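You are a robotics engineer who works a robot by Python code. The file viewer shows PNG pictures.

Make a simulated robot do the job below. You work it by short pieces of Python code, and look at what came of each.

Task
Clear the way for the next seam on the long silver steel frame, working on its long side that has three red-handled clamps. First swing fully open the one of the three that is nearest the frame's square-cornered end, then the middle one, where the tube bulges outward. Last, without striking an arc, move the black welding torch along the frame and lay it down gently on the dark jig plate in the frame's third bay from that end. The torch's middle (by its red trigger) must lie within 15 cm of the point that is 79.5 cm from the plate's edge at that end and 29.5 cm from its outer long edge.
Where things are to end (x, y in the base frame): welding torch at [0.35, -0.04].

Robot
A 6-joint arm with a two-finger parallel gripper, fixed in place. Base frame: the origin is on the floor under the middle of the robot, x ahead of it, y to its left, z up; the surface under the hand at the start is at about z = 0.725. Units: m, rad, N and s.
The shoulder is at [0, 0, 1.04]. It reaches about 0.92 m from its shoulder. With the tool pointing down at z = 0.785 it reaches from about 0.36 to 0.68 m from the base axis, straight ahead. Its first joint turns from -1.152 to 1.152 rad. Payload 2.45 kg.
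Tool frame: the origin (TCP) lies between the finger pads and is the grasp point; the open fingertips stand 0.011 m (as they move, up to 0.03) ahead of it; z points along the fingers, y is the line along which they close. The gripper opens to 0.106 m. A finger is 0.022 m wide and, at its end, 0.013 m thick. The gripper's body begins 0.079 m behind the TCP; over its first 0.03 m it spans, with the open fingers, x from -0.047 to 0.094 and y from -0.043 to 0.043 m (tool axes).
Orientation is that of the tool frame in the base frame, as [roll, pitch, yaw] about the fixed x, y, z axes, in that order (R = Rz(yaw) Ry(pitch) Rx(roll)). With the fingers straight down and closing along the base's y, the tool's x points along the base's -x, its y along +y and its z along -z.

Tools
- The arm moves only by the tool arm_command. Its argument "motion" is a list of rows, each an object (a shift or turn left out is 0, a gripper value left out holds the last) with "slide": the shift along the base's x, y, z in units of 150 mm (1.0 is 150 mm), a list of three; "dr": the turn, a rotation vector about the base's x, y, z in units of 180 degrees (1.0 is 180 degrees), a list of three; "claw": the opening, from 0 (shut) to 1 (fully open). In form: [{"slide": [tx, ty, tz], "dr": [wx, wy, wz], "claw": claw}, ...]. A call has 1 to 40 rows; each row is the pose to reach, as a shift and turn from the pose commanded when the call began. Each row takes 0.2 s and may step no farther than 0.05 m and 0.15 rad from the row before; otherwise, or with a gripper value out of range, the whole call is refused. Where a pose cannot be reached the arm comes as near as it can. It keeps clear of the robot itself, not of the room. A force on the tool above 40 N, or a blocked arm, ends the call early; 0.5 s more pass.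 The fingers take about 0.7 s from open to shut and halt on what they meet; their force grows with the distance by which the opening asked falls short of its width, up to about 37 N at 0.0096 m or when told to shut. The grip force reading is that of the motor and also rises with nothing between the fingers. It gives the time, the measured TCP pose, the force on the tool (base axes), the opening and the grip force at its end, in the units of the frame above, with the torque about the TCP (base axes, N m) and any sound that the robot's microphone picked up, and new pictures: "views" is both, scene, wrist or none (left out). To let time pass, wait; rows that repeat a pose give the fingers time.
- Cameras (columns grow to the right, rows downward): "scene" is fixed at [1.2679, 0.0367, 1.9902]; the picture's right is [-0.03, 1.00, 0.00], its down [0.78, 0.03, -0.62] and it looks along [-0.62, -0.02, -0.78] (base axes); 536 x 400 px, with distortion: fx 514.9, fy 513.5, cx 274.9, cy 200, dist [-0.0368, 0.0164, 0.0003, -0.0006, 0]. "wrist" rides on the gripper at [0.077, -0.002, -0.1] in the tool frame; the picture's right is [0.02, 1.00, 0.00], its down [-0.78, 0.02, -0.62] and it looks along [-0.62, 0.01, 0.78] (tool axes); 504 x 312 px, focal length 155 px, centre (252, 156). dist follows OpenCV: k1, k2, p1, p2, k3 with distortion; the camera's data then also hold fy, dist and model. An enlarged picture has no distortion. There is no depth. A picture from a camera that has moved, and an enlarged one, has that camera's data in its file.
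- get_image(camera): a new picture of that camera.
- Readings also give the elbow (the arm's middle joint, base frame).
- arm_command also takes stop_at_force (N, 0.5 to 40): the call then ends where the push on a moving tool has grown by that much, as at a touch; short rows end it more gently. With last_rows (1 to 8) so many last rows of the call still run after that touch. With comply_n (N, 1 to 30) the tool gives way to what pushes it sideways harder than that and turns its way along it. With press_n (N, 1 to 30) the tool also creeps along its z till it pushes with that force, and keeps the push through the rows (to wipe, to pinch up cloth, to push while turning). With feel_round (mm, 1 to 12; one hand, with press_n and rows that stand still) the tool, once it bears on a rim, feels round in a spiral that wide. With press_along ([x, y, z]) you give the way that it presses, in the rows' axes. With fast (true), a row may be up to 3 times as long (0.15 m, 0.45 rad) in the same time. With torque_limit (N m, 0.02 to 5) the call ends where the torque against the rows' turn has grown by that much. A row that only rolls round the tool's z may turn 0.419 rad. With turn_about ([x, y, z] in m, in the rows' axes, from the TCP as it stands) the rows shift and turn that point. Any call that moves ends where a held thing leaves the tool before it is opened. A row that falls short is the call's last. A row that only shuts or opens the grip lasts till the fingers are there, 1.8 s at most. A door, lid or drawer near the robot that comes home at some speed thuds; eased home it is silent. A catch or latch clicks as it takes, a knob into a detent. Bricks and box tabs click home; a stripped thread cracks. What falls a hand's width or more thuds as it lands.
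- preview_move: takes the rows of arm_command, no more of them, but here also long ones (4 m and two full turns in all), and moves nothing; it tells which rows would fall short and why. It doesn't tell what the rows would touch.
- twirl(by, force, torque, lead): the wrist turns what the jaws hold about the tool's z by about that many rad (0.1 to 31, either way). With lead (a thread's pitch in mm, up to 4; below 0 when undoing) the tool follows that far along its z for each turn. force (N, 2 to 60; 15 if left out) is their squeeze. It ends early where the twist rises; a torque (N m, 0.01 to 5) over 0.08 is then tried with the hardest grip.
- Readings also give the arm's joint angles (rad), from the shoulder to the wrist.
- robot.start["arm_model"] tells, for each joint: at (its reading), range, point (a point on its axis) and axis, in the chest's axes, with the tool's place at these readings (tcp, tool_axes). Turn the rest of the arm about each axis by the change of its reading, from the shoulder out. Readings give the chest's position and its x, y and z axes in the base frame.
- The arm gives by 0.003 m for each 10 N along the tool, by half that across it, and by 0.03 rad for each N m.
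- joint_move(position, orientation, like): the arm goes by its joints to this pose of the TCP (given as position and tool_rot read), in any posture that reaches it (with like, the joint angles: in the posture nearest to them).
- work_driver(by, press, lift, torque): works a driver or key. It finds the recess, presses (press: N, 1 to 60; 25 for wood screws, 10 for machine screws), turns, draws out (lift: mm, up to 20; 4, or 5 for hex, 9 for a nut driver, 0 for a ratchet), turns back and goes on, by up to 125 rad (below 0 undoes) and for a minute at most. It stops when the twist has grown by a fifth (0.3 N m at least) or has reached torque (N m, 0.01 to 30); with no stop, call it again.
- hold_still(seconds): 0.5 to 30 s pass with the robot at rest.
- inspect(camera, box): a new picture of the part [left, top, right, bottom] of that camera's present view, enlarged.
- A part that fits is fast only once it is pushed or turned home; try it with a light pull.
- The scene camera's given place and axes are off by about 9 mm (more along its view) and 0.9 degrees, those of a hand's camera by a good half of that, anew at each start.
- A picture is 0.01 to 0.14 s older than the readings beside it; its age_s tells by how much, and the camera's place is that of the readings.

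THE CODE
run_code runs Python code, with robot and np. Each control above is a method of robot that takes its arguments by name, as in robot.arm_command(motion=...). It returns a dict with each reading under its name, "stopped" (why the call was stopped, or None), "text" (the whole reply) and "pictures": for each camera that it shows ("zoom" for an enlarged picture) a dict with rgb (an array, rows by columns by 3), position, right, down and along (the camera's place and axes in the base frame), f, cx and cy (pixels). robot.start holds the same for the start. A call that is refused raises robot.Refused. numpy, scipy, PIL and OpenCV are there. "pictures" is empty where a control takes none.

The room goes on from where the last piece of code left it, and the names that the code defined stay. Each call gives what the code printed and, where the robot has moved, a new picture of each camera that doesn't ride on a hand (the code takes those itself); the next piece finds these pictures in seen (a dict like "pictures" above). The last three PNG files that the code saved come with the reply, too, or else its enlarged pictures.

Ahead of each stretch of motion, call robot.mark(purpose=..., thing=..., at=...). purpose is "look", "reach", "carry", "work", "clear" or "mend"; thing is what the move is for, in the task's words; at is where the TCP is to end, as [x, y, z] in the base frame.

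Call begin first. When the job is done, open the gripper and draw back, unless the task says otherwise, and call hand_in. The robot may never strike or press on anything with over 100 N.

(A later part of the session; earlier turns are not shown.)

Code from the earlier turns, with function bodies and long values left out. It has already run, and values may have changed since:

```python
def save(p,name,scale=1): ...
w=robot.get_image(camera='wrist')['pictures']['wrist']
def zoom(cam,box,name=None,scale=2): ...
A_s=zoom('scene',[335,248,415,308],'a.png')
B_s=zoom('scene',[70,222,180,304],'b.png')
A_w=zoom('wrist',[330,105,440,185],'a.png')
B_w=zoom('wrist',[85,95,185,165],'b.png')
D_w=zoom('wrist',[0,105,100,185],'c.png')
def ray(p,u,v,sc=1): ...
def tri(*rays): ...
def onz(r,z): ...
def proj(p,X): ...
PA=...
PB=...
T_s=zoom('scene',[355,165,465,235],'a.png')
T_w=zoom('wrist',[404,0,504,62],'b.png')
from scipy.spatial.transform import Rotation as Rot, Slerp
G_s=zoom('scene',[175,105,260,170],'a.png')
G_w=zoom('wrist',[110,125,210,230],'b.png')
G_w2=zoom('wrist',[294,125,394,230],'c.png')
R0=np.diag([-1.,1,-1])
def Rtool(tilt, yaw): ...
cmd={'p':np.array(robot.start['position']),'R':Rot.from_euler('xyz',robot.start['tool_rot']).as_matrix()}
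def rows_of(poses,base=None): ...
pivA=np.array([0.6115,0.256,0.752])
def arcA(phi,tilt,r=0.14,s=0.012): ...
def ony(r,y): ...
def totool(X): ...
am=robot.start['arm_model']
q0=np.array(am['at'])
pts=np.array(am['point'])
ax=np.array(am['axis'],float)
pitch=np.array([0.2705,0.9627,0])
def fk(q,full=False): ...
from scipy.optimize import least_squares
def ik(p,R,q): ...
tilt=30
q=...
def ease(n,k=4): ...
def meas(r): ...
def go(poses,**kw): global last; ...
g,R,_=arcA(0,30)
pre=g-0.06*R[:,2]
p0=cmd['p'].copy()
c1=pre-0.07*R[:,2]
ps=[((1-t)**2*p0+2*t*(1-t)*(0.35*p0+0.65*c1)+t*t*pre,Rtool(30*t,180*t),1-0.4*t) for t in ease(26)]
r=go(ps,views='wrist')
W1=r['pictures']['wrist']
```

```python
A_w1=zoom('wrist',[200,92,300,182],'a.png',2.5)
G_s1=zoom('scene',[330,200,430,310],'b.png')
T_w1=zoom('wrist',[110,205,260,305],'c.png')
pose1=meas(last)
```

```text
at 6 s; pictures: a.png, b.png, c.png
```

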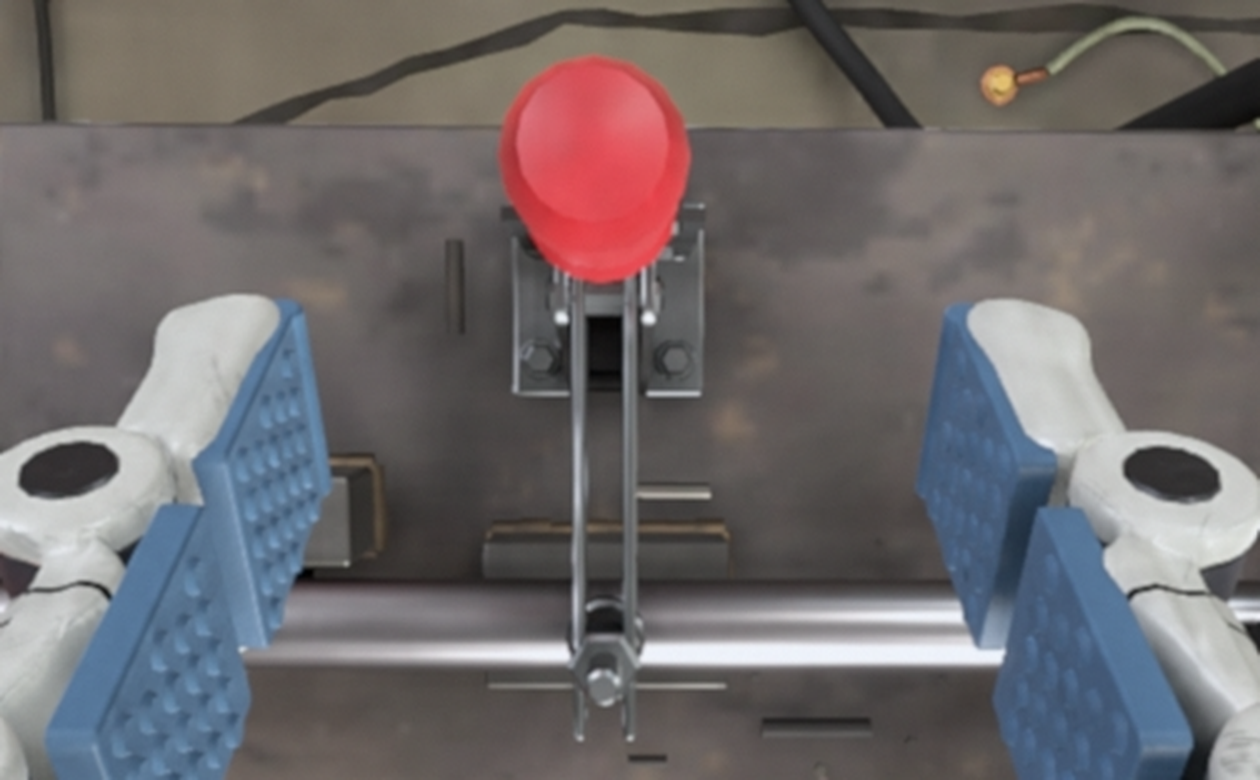

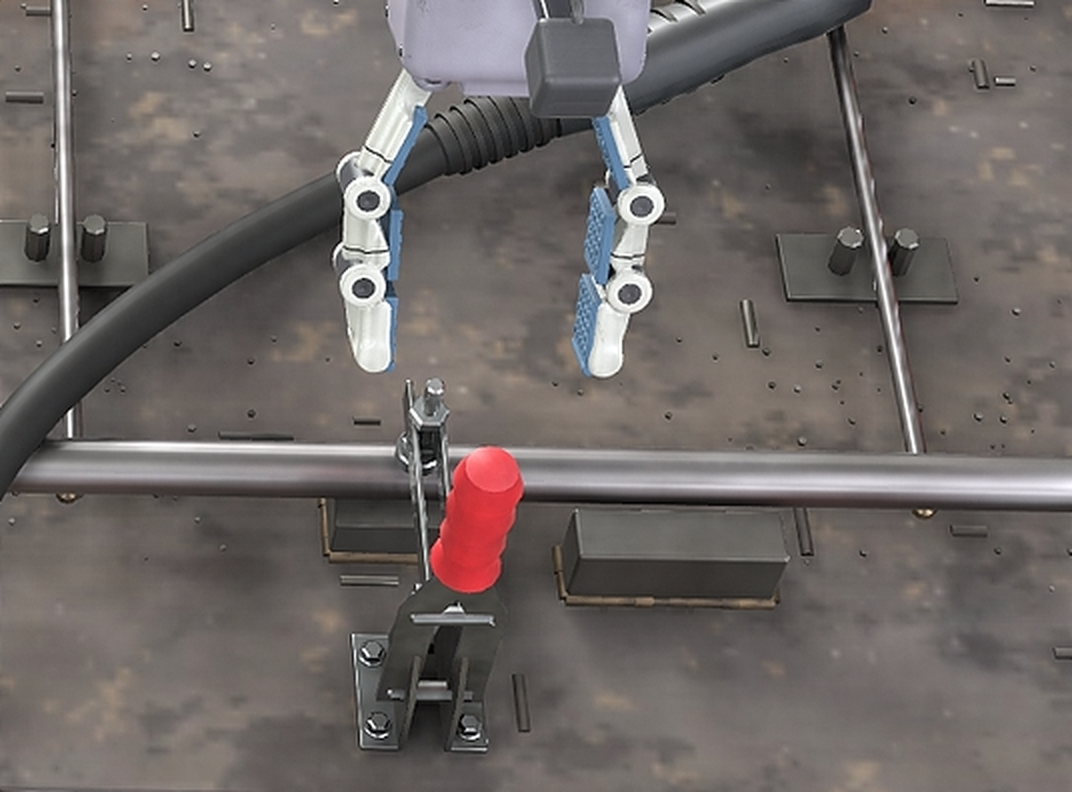

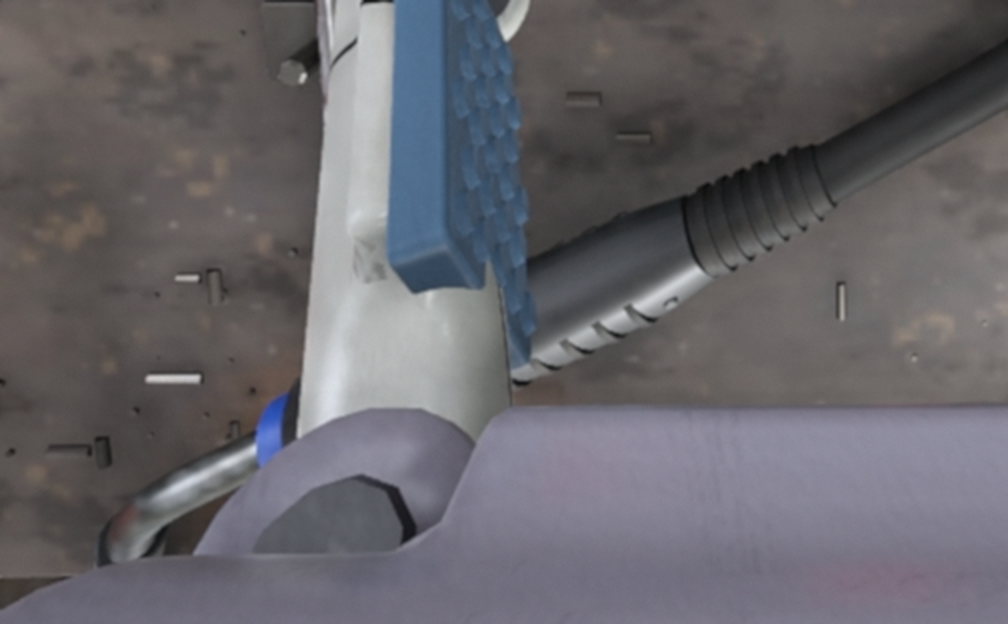

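```python
pose0=meas(robot.start)
for z in (A_w,B_w,D_w,T_w,G_w,G_w2,w): z['pose']=pose0
for z in (A_w1,T_w1,W1): z['pose']=pose1
cal=np.zeros(12)
def cray(p,u,v,sc=2,c=None):
    c=cal if c is None else c
    o,d=ray(p,u,v,sc)
    if 'pose' in p:
        Rt=p['pose'][1]
        return o+Rt@c[6:9],Rot.from_rotvec(Rt@c[9:12]).apply(d)
    return o+c[:3],Rot.from_rotvec(c[3:6]).apply(d)
obs={}
for k,(a,b) in PA.items(): obs['A'+k]=[(A_s,*a,2),(A_w,*b,2)]
for k,(a,b) in PB.items(): obs['B'+k]=[(B_s,*a,2),(B_w,*b,2)]
obs['Atop'].append((A_w1,592,143,2.5));obs['Aspindle'].append((A_w1,603,686,2.5));obs['Ac--'].append((A_w1,702,396,2.5));obs['Ab--'].append((A_w1,674,358,2.5))
obs['screw']=[(T_s,281,471,2),(T_w,748,235,2),(T_w1,671,303,2)]
obs['w1']=[(T_s,346,647,2),(T_w,503,462,2),(T_w1,634,137,2)]
obs['w2']=[(T_s,412,690,2),(T_w,525,544,2),(T_w1,583,99,2)]
obs['w3']=[(T_s,72,481,2),(T_w,378,90,2),(T_w1,841,283,2)]
obs['w4']=[(T_s,884,398,2),(T_w1,173,379,2)]
obs['w5']=[(A_s,575,656,2),(A_w1,455,286,2.5)]
obs['w6']=[(A_s,298,432,2),(A_w1,673,492,2.5)]
obs['w7']=[(A_s,293,141,2),(A_w1,648,758,2.5)]
# hinge discs: (group, sign x, sign y, pose, picture, u, v, scale)
gob=[(0,1,-1,pose0,G_w,390,214,2),(0,1,1,pose0,G_w2,570,217,2),(0,-1,-1,pose0,G_s,206,615,2),(0,-1,1,pose0,G_s,876,625,2),
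(1,1,-1,pose0,G_w,146,491,2),(1,1,1,pose0,G_w2,801,487,2),(1,-1,-1,pose0,G_s,180,500,2),(1,-1,1,pose0,G_s,872,509,2),
(2,1,-1,pose1,A_w1,68,470,2.5),(2,1,1,pose1,A_w1,1172,473,2.5),(2,1,-1,pose1,G_s1,630,292,2),(2,1,1,pose1,G_s1,362,288,2)]
def bundle():
    global cal
    keys=list(obs);X0=np.array([tri(*[ray(*o) for o in obs[k]])[0] for k in keys])
    g0=np.array([[0.013,0.065,-0.025],[0.013,0.065,-0.055],[0.013,0.043,-0.01]])
    def f(x):
        c=x[:12];g=x[12:21].reshape(3,3);X=x[21:].reshape(-1,3)
        res=[c/np.repeat([0.007,0.01,0.003,0.006],3)]
        for k,P in zip(keys,X):
            for o in obs[k]:
                oo,d=cray(*o,c=c);res.append(np.cross(P-oo,d)/0.0007)
        for gi,sx,sy,po,p,u,v,sc in gob:
            P=po[0]+po[1]@(g[gi]*[sx,sy,1]);oo,d=cray(p,u,v,sc,c);res.append(np.cross(P-oo,d)/0.0007)
        return np.concatenate(res)
    r=least_squares(f,np.r_[cal,g0.ravel(),X0.ravel()])
    cal=r.x[:12];print('rms',np.sqrt(np.mean(r.fun**2)),cal,r.x[12:21])
    return dict(zip(keys,r.x[21:].reshape(-1,3)))
PX=bundle()
for k,v in PX.items(): print(k,v)
```

```text
rms 0.47025869411368665 [-0.0031  0.0065  0.0025 -0.0054 -0.0066 -0.0061 -0.003   0.0019  0.0017
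 -0.0074  0.0031  0.0073] [ 0.0117  0.0656 -0.0259  0.0115  0.0664 -0.0578  0.0128  0.0442 -0.0106]
Atop [0.6154 0.2603 0.9119]
Aspindle [0.5286 0.2597 0.8259]
Ac-- [0.5818 0.2362 0.731 ]
Ac+- [0.6293 0.2365 0.7313]
Ab-- [0.5905 0.2431 0.734 ]
Ab+- [0.6203 0.2424 0.7347]
Alowpin- [0.6176 0.2459 0.7537]
Auppin- [0.6181 0.2467 0.8133]
Auppin+ [0.6181 0.2755 0.8136]
Aarmpiv- [0.6015 0.2486 0.8019]
Btop [ 0.5336 -0.4044  0.9126]
Bc-+ [ 0.5196 -0.381   0.7319]
Bc++ [ 0.5666 -0.3808  0.7323]
Buppin- [ 0.5311 -0.4207  0.8118]
Buppin+ [ 0.5308 -0.3915  0.8119]
Blowpin+ [ 0.5309 -0.3908  0.7527]
Barmpiv+ [ 0.5459 -0.3941  0.7981]
Bb-+ [ 0.5276 -0.3882  0.7354]
Bb++ [ 0.5577 -0.3877  0.7351]
screw [0.3288 0.337  0.7679]
w1 [0.3675 0.3593 0.7298]
w2 [0.3832 0.3779 0.7298]
w3 [0.3056 0.2797 0.7308]
w4 [0.2666 0.5424 0.7316]
w5 [0.6084 0.2987 0.73  ]
w6 [0.557  0.2441 0.7305]
w7 [0.4859 0.249  0.7311]
at 6 s; pictures: none, as the robot has not moved
```

```python
pivA=np.array([0.6175,0.2605,0.7525])
g,R,_=arcA(-0.8,30,s=0.011);p0=cmd['p'].copy()
ps=[(p0+(g-p0)*t,R,0.6-0.18*t) for t in ease(7,3)]+[(g,R,0.0)]
robot.mark(purpose='reach',thing='red-handled clamp nearest the square-cornered end',at=g.tolist())
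r=go(ps)
zoom('wrist',[180,80,324,200],'a.png');zoom('scene',[325,225,425,315],'b.png');
```

```text
time: 8.1
position: [0.6108, 0.261, 0.9017]
tool_rot: [-3.141, -0.524, -0.002]
contact_force: [1.0, 0.5, 0.5]
ft_torque: [0.01, 0.0, 0.02]
width: 0.0227
grip_force: 36.6
joint angles: [-0.482, 0.791, 0.0, 2.166, -0.262, 1.112, -2.595]
elbow: [0.1964, 0.1032, 1.2587]
joints allow a turn about the tool's z of: [5.585, -0.349]
chest position: [-0.0002, 0.0004, 1.0402]
chest axes: [[1.0, 0.0, 0.0], [0.0, 1.0, 0.0], [0.0, 0.0, 1.0]]
at 8 s; pictures: scene, a.png, b.png
```

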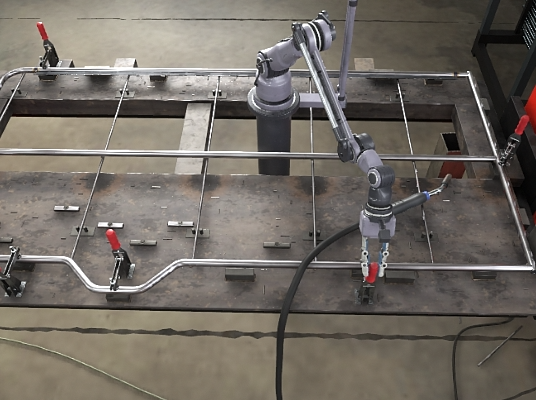

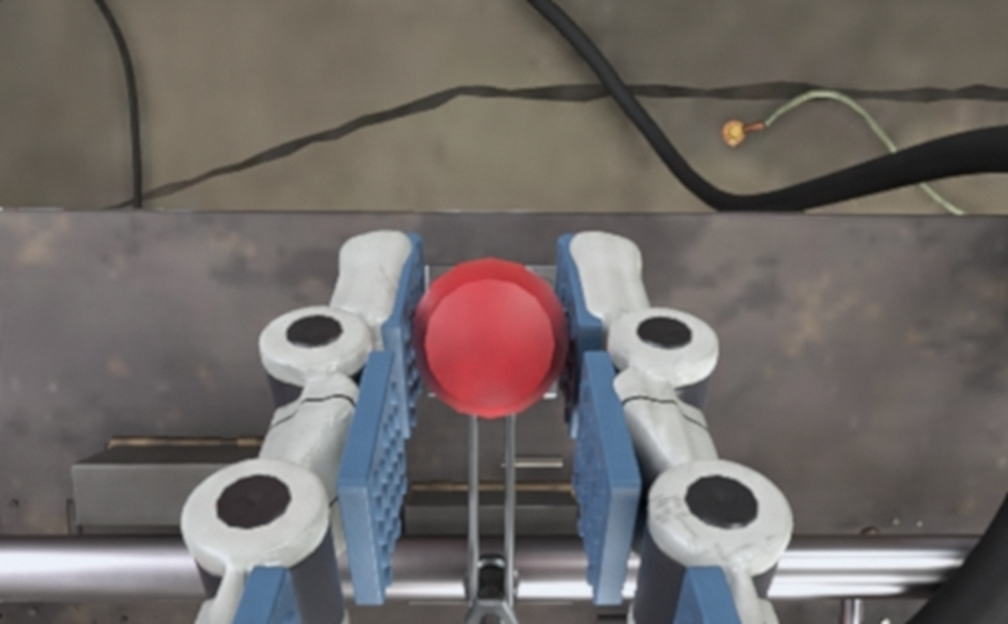

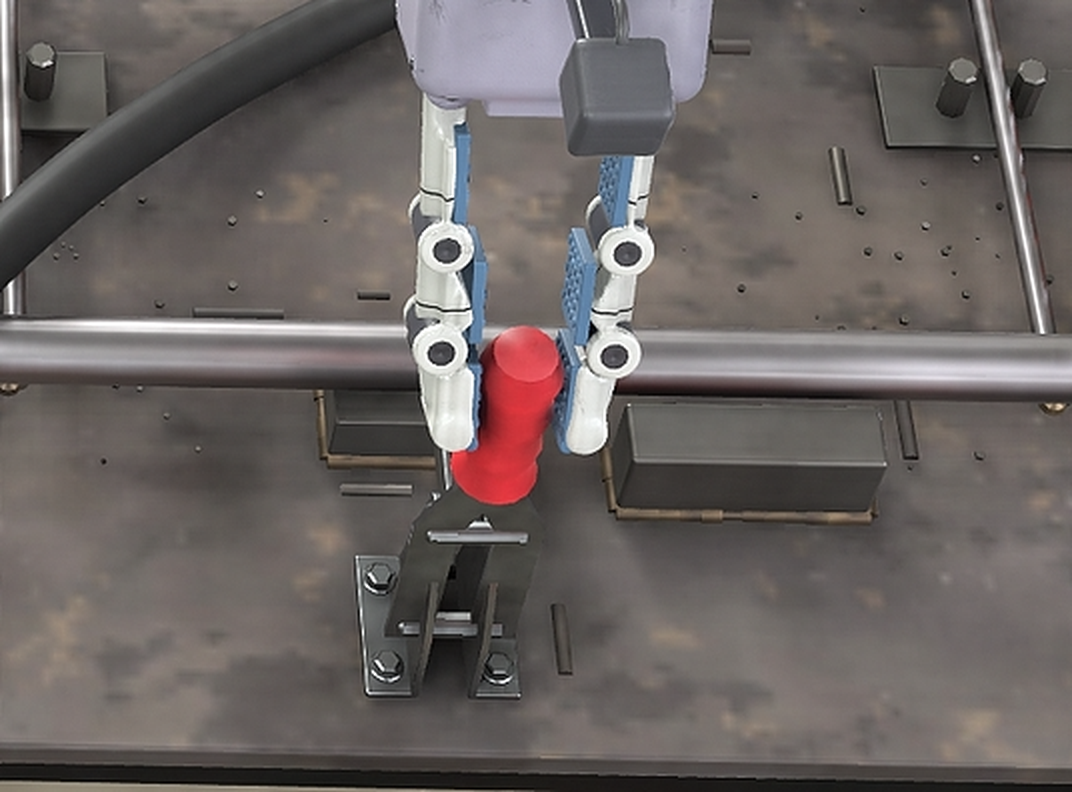

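```python
ps=[arcA(-0.8+40.8*t,30-3*t,s=0.011) for t in ease(14,3)]
robot.mark(purpose='work',thing='red-handled clamp nearest the square-cornered end',at=ps[-1][0].tolist())
r=go(ps)
Aw2=zoom('wrist',[170,90,334,240],'a.png');As2=zoom('scene',[325,235,425,335],'b.png');Aw2['pose']=meas(r)
```

```text
time: 11.3
position: [0.7005, 0.2594, 0.8681]
tool_rot: [3.137, -0.454, -0.003]
contact_force: [-8.3, -0.8, -0.8]
ft_torque: [-0.04, 0.33, -0.04]
width: 0.0227
grip_force: 36.5
joint angles: [-0.41, 1.145, 0.0, 1.916, -0.201, 1.159, -2.684]
elbow: [0.2611, 0.1101, 1.1672]
joints allow a turn about the tool's z of: [5.585, -0.175]
chest position: [-0.0002, 0.0004, 1.0402]
chest axes: [[1.0, 0.0, 0.0], [0.0, 1.0, 0.0], [0.0, 0.0, 1.0]]
at 11 s; pictures: scene, a.png, b.png
```

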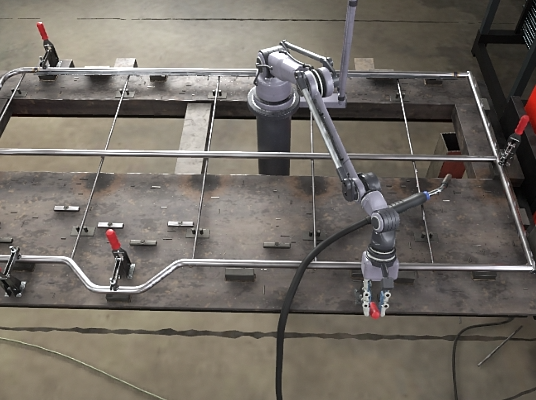

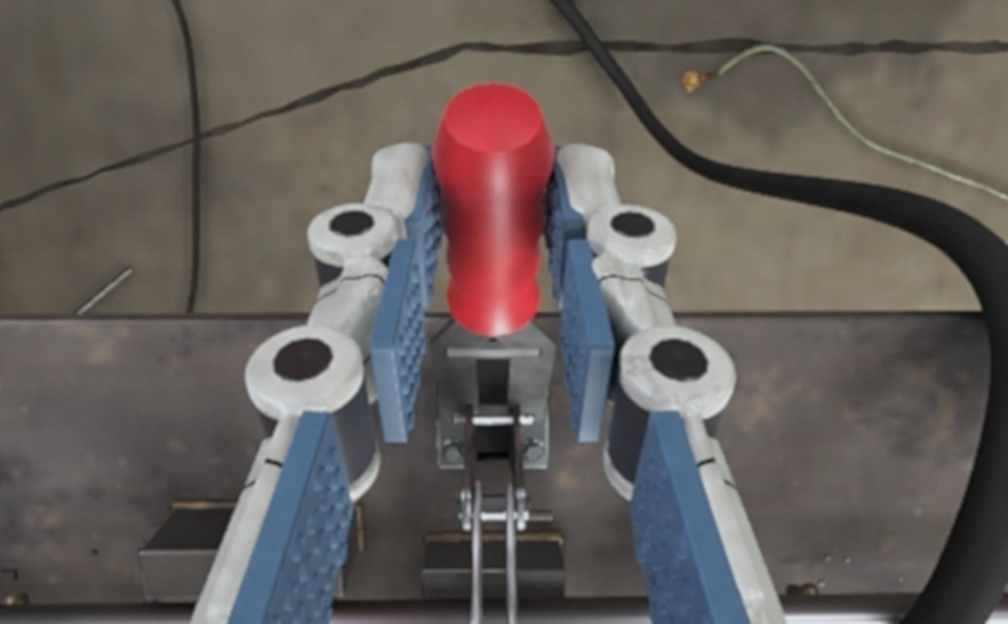

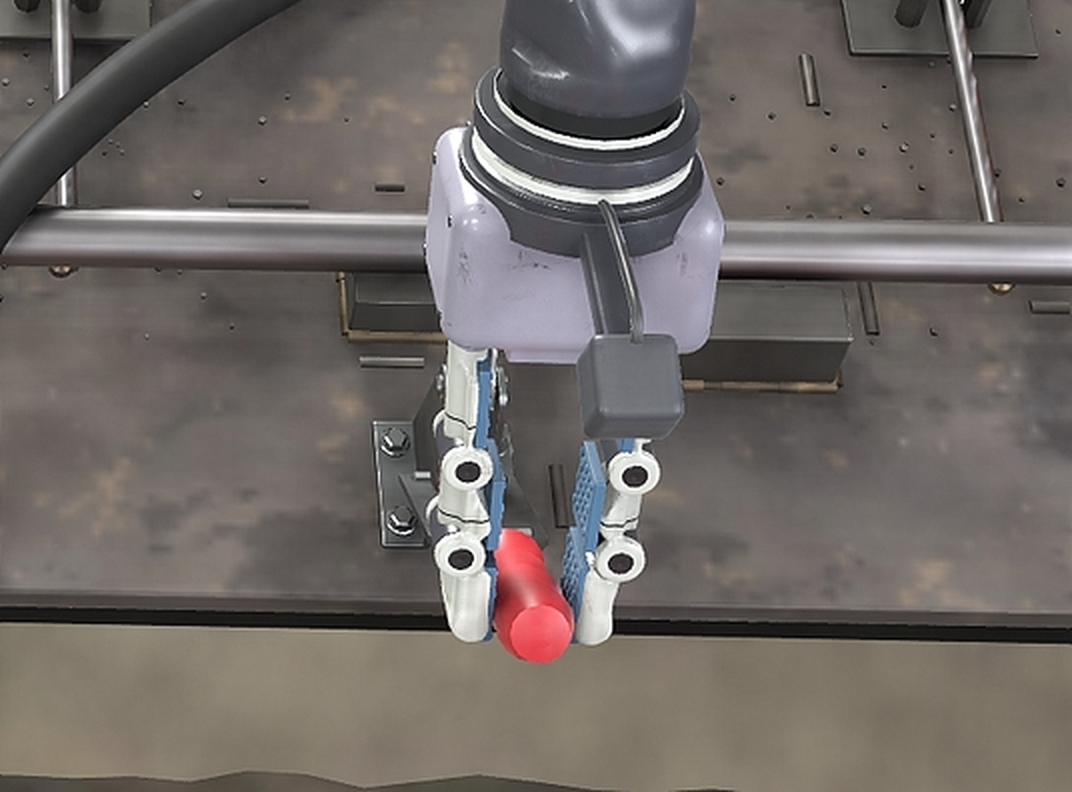

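```python
X,e=tri(cray(Aw2,493,118),cray(As2,539,632));print(X,e,np.degrees(np.arctan2(*(X-pivA)[[0,2]])),np.linalg.norm(X-pivA),totool(X))
Aw3=zoom('wrist',[200,190,300,290],'a.png');Aw3['pose']=meas(last)
```

```text
[0.7264 0.2603 0.8695] [0.0002, 0.0002] 42.930124185183374 0.1598220266833005 [0.0212 0.0002 0.0109]
at 11 s; pictures: a.png
```

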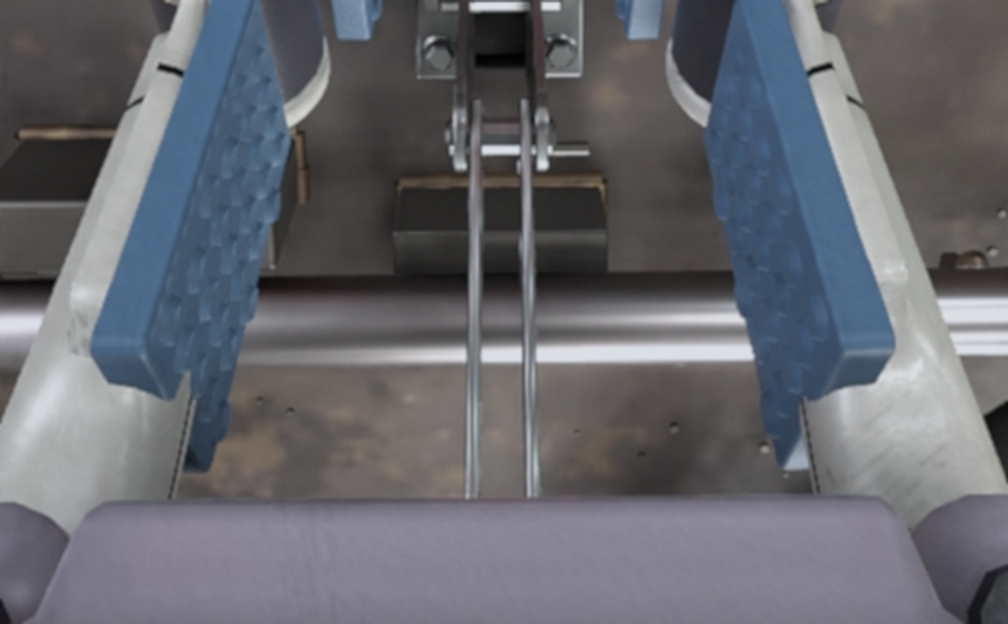

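```python
o,d=cray(Aw3,503,495);ap=np.array([0.6015,0.2605,0.802]);dep=(ap-o)@Aw3['along']/1.22
Xa=o+d*dep/(d@Aw3['along']);print(Xa,np.degrees(np.arctan2((Xa-ap)[2],-(Xa-ap)[0])))
s_=0.019;v=cmd['p']+s_*cmd['R'][:,2]-pivA;rr=np.hypot(v[0],v[2]);ph0=np.degrees(np.arctan2(v[0],v[2]));print(rr,ph0)
ps=[arcA(ph,np.interp(ph,[0,62,92],[27,27,35]),r=rr,s=s_) for ph in np.arange(ph0+1.8,92,1.8)]
print(robot.preview_move(motion=rows_of(ps))['text'])
robot.mark(purpose='work',thing='red-handled clamp nearest the square-cornered end',at=arcA(70,29,rr,s_)[0].tolist())
r=go(ps,stop_at_force=10)
v=cmd['p']+s_*cmd['R'][:,2]-pivA;print(np.hypot(v[0],v[2]),np.degrees(np.arctan2(v[0],v[2])))
Aw2=zoom('wrist',[170,90,334,280],'a.png');As2=zoom('scene',[325,245,425,345],'b.png');Aw2['pose']=meas(r)
```

```text
[0.5659 0.2594 0.8482] 52.36983988280378
0.13707210610545098 43.07963148870218
every row is in reach
time: 13.6
position: [0.7174, 0.2588, 0.846]
tool_rot: [-3.14, -0.449, 0.002]
contact_force: [-0.6, 0.0, -0.8]
ft_torque: [-0.01, 0.07, 0.02]
width: 0.0227
grip_force: 37.2
joint angles: [-0.396, 1.26, 0.0, 1.873, -0.182, 1.155, -2.71]
elbow: [0.2735, 0.116, 1.1348]
joints allow a turn about the tool's z of: [5.585, -0.175]
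chest position: [-0.0002, 0.0004, 1.0402]
chest axes: [[1.0, 0.0, 0.0], [0.0, 1.0, 0.0], [0.0, 0.0, 1.0]]
stopped in row 9: the force on the tool changed by as much as was asked; the commanded pose now lies on the row's line, as far along as the tool got
0.1324016958614528 54.766812627406125
at 14 s; pictures: scene, a.png, b.png
```

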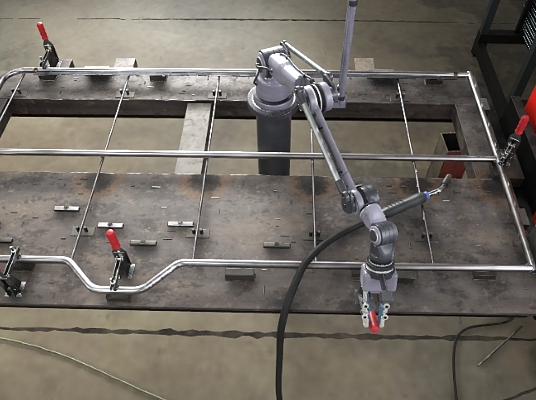

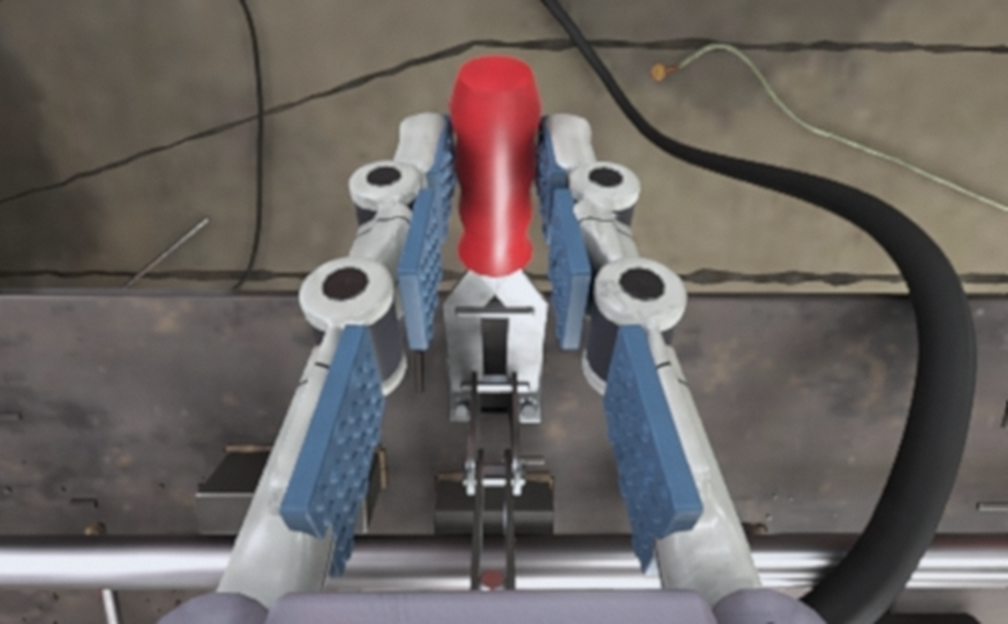

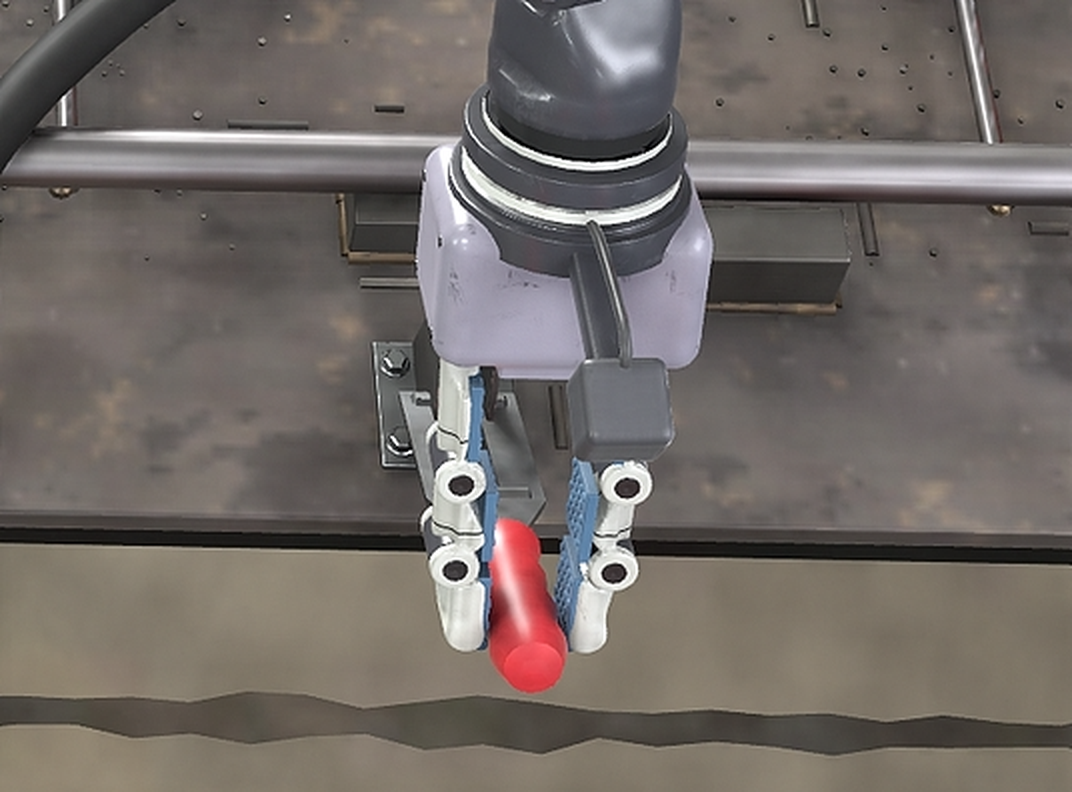

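```python
X,e=tri(cray(Aw2,495,74),cray(As2,533,666));print(X,e,np.degrees(np.arctan2(*(X-pivA)[[0,2]])),np.linalg.norm(X-pivA),totool(X))
Aw3=zoom('wrist',[200,190,300,290],'a.png');Aw3['pose']=meas(last)
```

```text
[0.7495 0.2604 0.8404] [0.0, 0.0] 56.342364969085466 0.15856740061832378 [ 0.0265 -0.0015  0.019 ]
at 14 s; pictures: a.png
```

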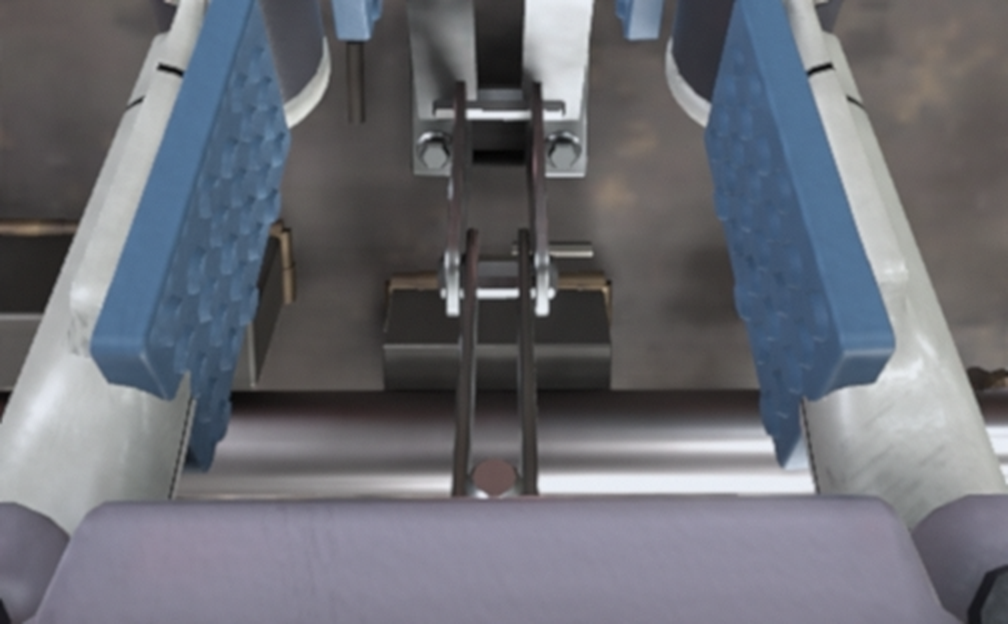

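```python
o,d=cray(Aw3,494,476)
b=(ap-o)@d;t=b-np.sqrt(0.0767**2-(np.linalg.norm(ap-o)**2-b*b));Xs=o+t*d
print('spindle',Xs,np.degrees(np.arctan2((Xs-ap)[2],-(Xs-ap)[0]))-18.2)
s_=0.022;v=cmd['p']+s_*cmd['R'][:,2]-pivA;rr=np.hypot(v[0],v[2]);ph0=np.degrees(np.arctan2(v[0],v[2]));print(rr,ph0)
ps=[arcA(ph,np.interp(ph,[0,68,92],[25.7,25.7,34]),r=rr,s=s_) for ph in np.arange(ph0+1.2,90,1.2)]
ps=[(p+[0,-0.001,0],R,c) for p,R,c in ps]
print(robot.preview_move(motion=rows_of(ps))['text'])
r=go(ps,stop_at_force=15)
v=cmd['p']+s_*cmd['R'][:,2]-pivA;print(np.hypot(v[0],v[2]),np.degrees(np.arctan2(v[0],v[2])))
Aw2=zoom('wrist',[170,90,334,280],'a.png');As2=zoom('scene',[325,245,425,345],'b.png');Aw2['pose']=meas(r)
```

```text
spindle [0.6364 0.2599 0.8703] 98.9073157160516
0.13193934249858996 56.051796638585124
every row is in reach
time: 14.8
position: [0.7175, 0.2587, 0.846]
tool_rot: [-3.137, -0.447, 0.002]
contact_force: [-1.3, 0.3, 0.9]
ft_torque: [0.09, 0.04, 0.02]
width: 0.0227
grip_force: 36.8
joint angles: [-0.394, 1.264, 0.0, 1.868, -0.178, 1.159, -2.712]
elbow: [0.2755, 0.1137, 1.1328]
joints allow a turn about the tool's z of: [5.585, -0.175]
chest position: [-0.0002, 0.0004, 1.0402]
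chest axes: [[1.0, 0.0, 0.0], [0.0, 1.0, 0.0], [0.0, 0.0, 1.0]]
stopped in row 3: the force on the tool changed by as much as was asked; the commanded pose now lies on the row's line, as far along as the tool got
0.13197868479888938 56.07316987976071
at 15 s; pictures: scene, a.png, b.png
```

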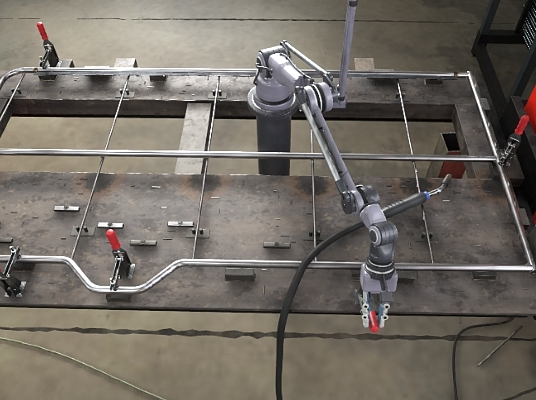

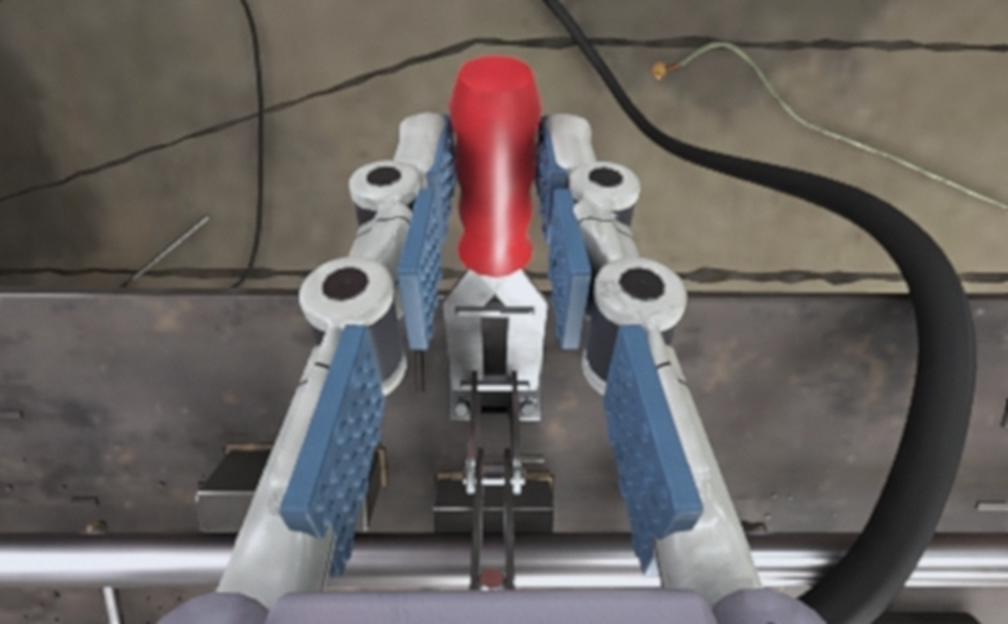

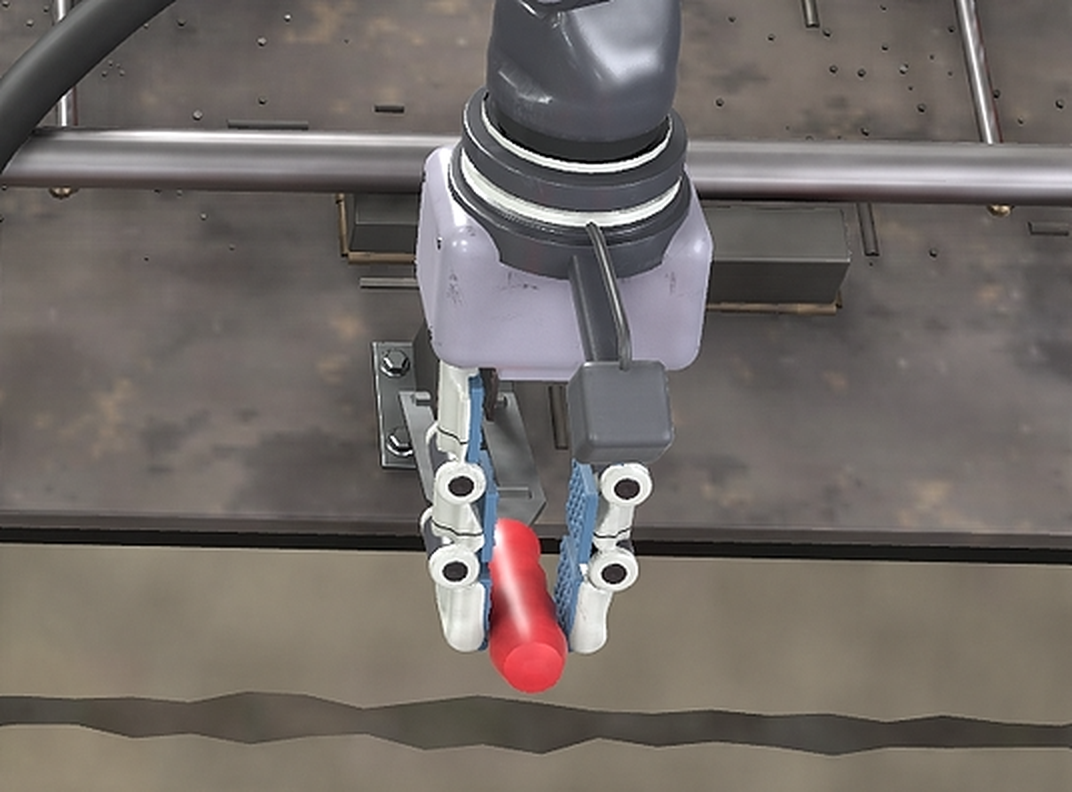

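```python
from scipy.interpolate import CubicSpline,PchipInterpolator
pivB=np.array([0.5315,-0.4052,0.752])
def arcB(phi,tilt,r=0.137,s=0.012):
    R=Rtool(tilt,0);a=np.radians(phi)
    return pivB+r*np.array([-np.sin(a),0,np.cos(a)])-s*R[:,2],R,None
def path(keys,Rf,dp=0.04,da=0.135,k=4):
    """keys: rows [x,y,z,params...,claw]; smooth path, evenly timed under the step limits"""
    K=np.array(keys,float)
    Rs=[Rf(*a[3:-1]) for a in K]
    u=np.r_[0,np.cumsum([max(np.linalg.norm(K[i+1,:3]-K[i,:3])/dp,Rot.from_matrix(Rs[i+1]@Rs[i].T).magnitude()/da) for i in range(len(K)-1)])]
    f=PchipInterpolator(u,K);uu=np.linspace(0,u[-1],400);V=f(uu);RR=[Rf(*a[3:-1]) for a in V]
    c=np.r_[0,np.cumsum([max(np.linalg.norm(V[i+1,:3]-V[i,:3])/dp,Rot.from_matrix(RR[i+1]@RR[i].T).magnitude()/da) for i in range(399)])]
    n=int(np.ceil(c[-1]))+k-1
    V=f(np.interp(ease(n,k)*c[-1],c,uu))
    return [(a[:3],Rf(*a[3:-1]),float(np.clip(a[-1],0,1))) for a in V]
gB,RB,_=arcB(-0.8,4);preB=gB+[-0.006,0,0.058]
p0=cmd['p'].copy()
psAB=[(p0,cmd['R'],0.45)]+path([[*p0,25.7,180,0.45],[*(p0+[-0.015,0,0.06]),25.5,180,0.55],[0.66,0.21,0.985,22,160,0.6],[0.56,-0.10,1.02,14,70,0.6],[0.525,-0.36,0.995,9,8,0.6],[*preB,7,0,0.6]],Rtool)
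print(len(psAB),robot.preview_move(motion=rows_of(psAB))['text'])
test=psAB[::3]+[psAB[-1]]+[arcB(ph,4+(ph+0.8)*0.92) for ph in np.linspace(-0.8,60,10)]
print(robot.preview_move(motion=rows_of(test))['text'])
```

```text
30 would fall short: row 30 (row 30: joint 6 at its end (1 is at the shoulder); short by 0.007 m and 3.979 rad; another posture of the arm reaches the last pose)
would fall short: row 11 (row 11: joint 6 at its end (1 is at the shoulder); short by 0.02 m and 3.979 rad; another posture of the arm reaches the last pose)
at 15 s; pictures: scene
```

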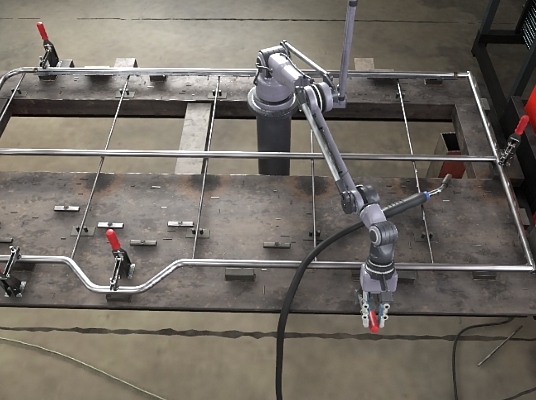

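```python
def rows_of(poses,base=None):
    base=base or cmd
    out=[];prev=np.zeros(3)
    for p,R,c in poses:
        v=Rot.from_matrix(R@base['R'].T).as_rotvec();n=np.linalg.norm(v)
        if n>1e-6:
            v2=v*(1-2*np.pi/n)
            if np.linalg.norm(v2-prev)<np.linalg.norm(v-prev): v=v2
        prev=v
        r={'slide':((np.array(p)-base['p'])/0.15).tolist(),'dr':(v/np.pi).tolist()}
        if c is not None: r['claw']=float(c)
        out.append(r)
    return out
print([np.round(x['dr'],3) for x in rows_of(psAB)[-3:]])
print(len(psAB),robot.preview_move(motion=rows_of(psAB))['text'])
print(robot.preview_move(motion=rows_of(test))['text'])
for p,R,c in psAB: print(p,Rot.from_matrix(R).as_euler('xyz'),round(c,2))
```

```text
[array([ 0.284,  0.007, -0.939]), array([ 0.282,  0.004, -0.953]), array([ 0.281,  0.003, -0.961])]
30 every row is in reach
every row is in reach
[0.7175 0.2587 0.846 ] [-3.137 -0.447  0.002] 0.45
[0.7157 0.2587 0.8558] [ 3.1416 -0.4484 -0.    ] 0.47
[0.7115 0.2587 0.8751] [ 3.1416 -0.4477 -0.    ] 0.51
[0.7033 0.2587 0.9037] [ 3.1416 -0.4453 -0.    ] 0.55
[0.6888 0.2498 0.9393] [-3.1108 -0.4295 -0.0739] 0.58
[0.6743 0.2321 0.9671] [-3.0572 -0.3988 -0.2145] 0.59
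[0.6617 0.213  0.9838] [-3.0105 -0.3647 -0.354 ] 0.6
[0.6501 0.1916 0.9903] [-2.9701 -0.3296 -0.4913] 0.6
[0.639  0.1689 0.996 ] [-2.9363 -0.292  -0.6261] 0.6
[0.6286 0.1451 1.0009] [-2.909  -0.2525 -0.7588] 0.6
[0.6189 0.1202 1.0052] [-2.8879 -0.2118 -0.8896] 0.6
[0.6096 0.0944 1.0089] [-2.8726 -0.1705 -1.019 ] 0.6
[0.601  0.0678 1.012 ] [-2.8631 -0.1292 -1.1475] 0.6
[0.5929 0.0405 1.0146] [-2.859  -0.0884 -1.2755] 0.6
[0.5853 0.0127 1.0166] [-2.8603 -0.0489 -1.4034] 0.6
[ 0.5782 -0.0156  1.0182] [-2.8666 -0.0111 -1.5315] 0.6
[ 0.5715 -0.0443  1.0192] [-2.8777  0.0243 -1.6603] 0.6
[ 0.5653 -0.0733  1.0198] [-2.8934  0.0565 -1.79  ] 0.6
[ 0.5595 -0.1023  1.02  ] [-2.9132  0.085  -1.9208] 0.6
[ 0.5539 -0.1316  1.0196] [-2.9353  0.1097 -2.0528] 0.6
[ 0.5482 -0.1613  1.0187] [-2.959   0.1308 -2.1858] 0.6
[ 0.5428 -0.1915  1.017 ] [-2.9841  0.1481 -2.3197] 0.6
[ 0.5376 -0.2224  1.0147] [-3.0107  0.1612 -2.4545] 0.6
[ 0.533  -0.2543  1.0116] [-3.0383  0.1693 -2.59  ] 0.6
[ 0.5291 -0.2873  1.0076] [-3.0662  0.1719 -2.7258] 0.6
[ 0.5262 -0.3219  1.0023] [-3.0936  0.1679 -2.8615] 0.6
[ 0.525  -0.359   0.9952] [-3.1189  0.156  -2.9967] 0.6
[ 0.5255 -0.3839  0.9797] [-3.1327  0.1401 -3.078 ] 0.6
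[ 0.5262 -0.398   0.9658] [-3.1389  0.1283 -3.1205] 0.6
[ 0.5266 -0.4052  0.959 ] [-3.1416  0.1222 -3.1416] 0.6
at 15 s; pictures: scene
```

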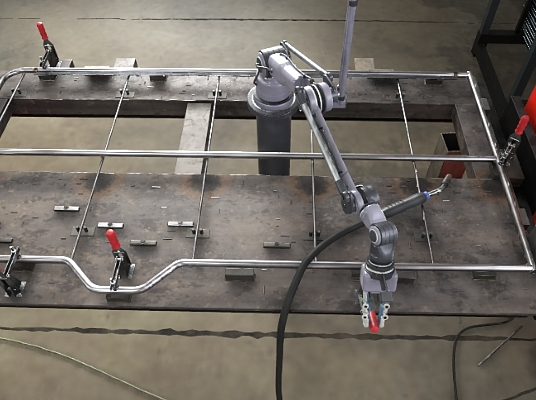

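```python
robot.mark(purpose='clear',thing='red-handled clamp nearest the square-cornered end',at=psAB[3][0].tolist())
r=go(psAB[:4])
if not r['stopped']:
    robot.mark(purpose='reach',thing='middle red-handled clamp',at=gB.tolist())
    ps=path([[*cmd['p'],25.5,180,0.55],[0.665,0.215,0.985,22,160,0.6],[0.56,-0.10,1.02,14,70,0.6],[0.525,-0.36,0.995,9,8,0.6],[*preB,7,0,0.6]],Rtool,k=3)
    r=go(ps,views='wrist')
    W2=r['pictures']['wrist'];W2['pose']=meas(r);save(W2,'a.png',2)
    B_w1=zoom('wrist',[190,95,314,185],'b.png');B_w1['pose']=meas(r)
    As3=zoom('scene',[325,245,425,345],'c.png')
```

```text
time: 16.3
position: [0.7048, 0.2604, 0.903]
tool_rot: [3.137, -0.451, -0.003]
contact_force: [0.4, -0.7, -0.2]
ft_torque: [0.01, -0.01, -0.01]
width: 0.0574
grip_force: 0.0
joint angles: [-0.408, 1.122, 0.0, 1.81, -0.197, 1.161, -2.688]
elbow: [0.2579, 0.1128, 1.1758]
joints allow a turn about the tool's z of: [5.585, -0.175]
chest position: [-0.0002, 0.0004, 1.0402]
chest axes: [[1.0, 0.0, 0.0], [0.0, 1.0, 0.0], [0.0, 0.0, 1.0]]
time: 21.9
position: [0.529, -0.4024, 0.959]
tool_rot: [3.132, 0.118, 3.137]
contact_force: [0.0, -0.4, -0.3]
ft_torque: [0.02, -0.04, -0.02]
width: 0.0628
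grip_force: 0.0
joint angles: [0.679, 0.981, 0.0, 1.674, 0.082, 1.487, -0.679]
elbow: [0.2047, -0.1642, 1.2136]
joints allow a turn about the tool's z of: [3.665, -2.269]
chest position: [-0.0002, 0.0004, 1.0402]
chest axes: [[1.0, 0.0, 0.0], [0.0, 1.0, 0.0], [0.0, 0.0, 1.0]]
at 22 s; pictures: scene, a.png, b.png, c.png
```

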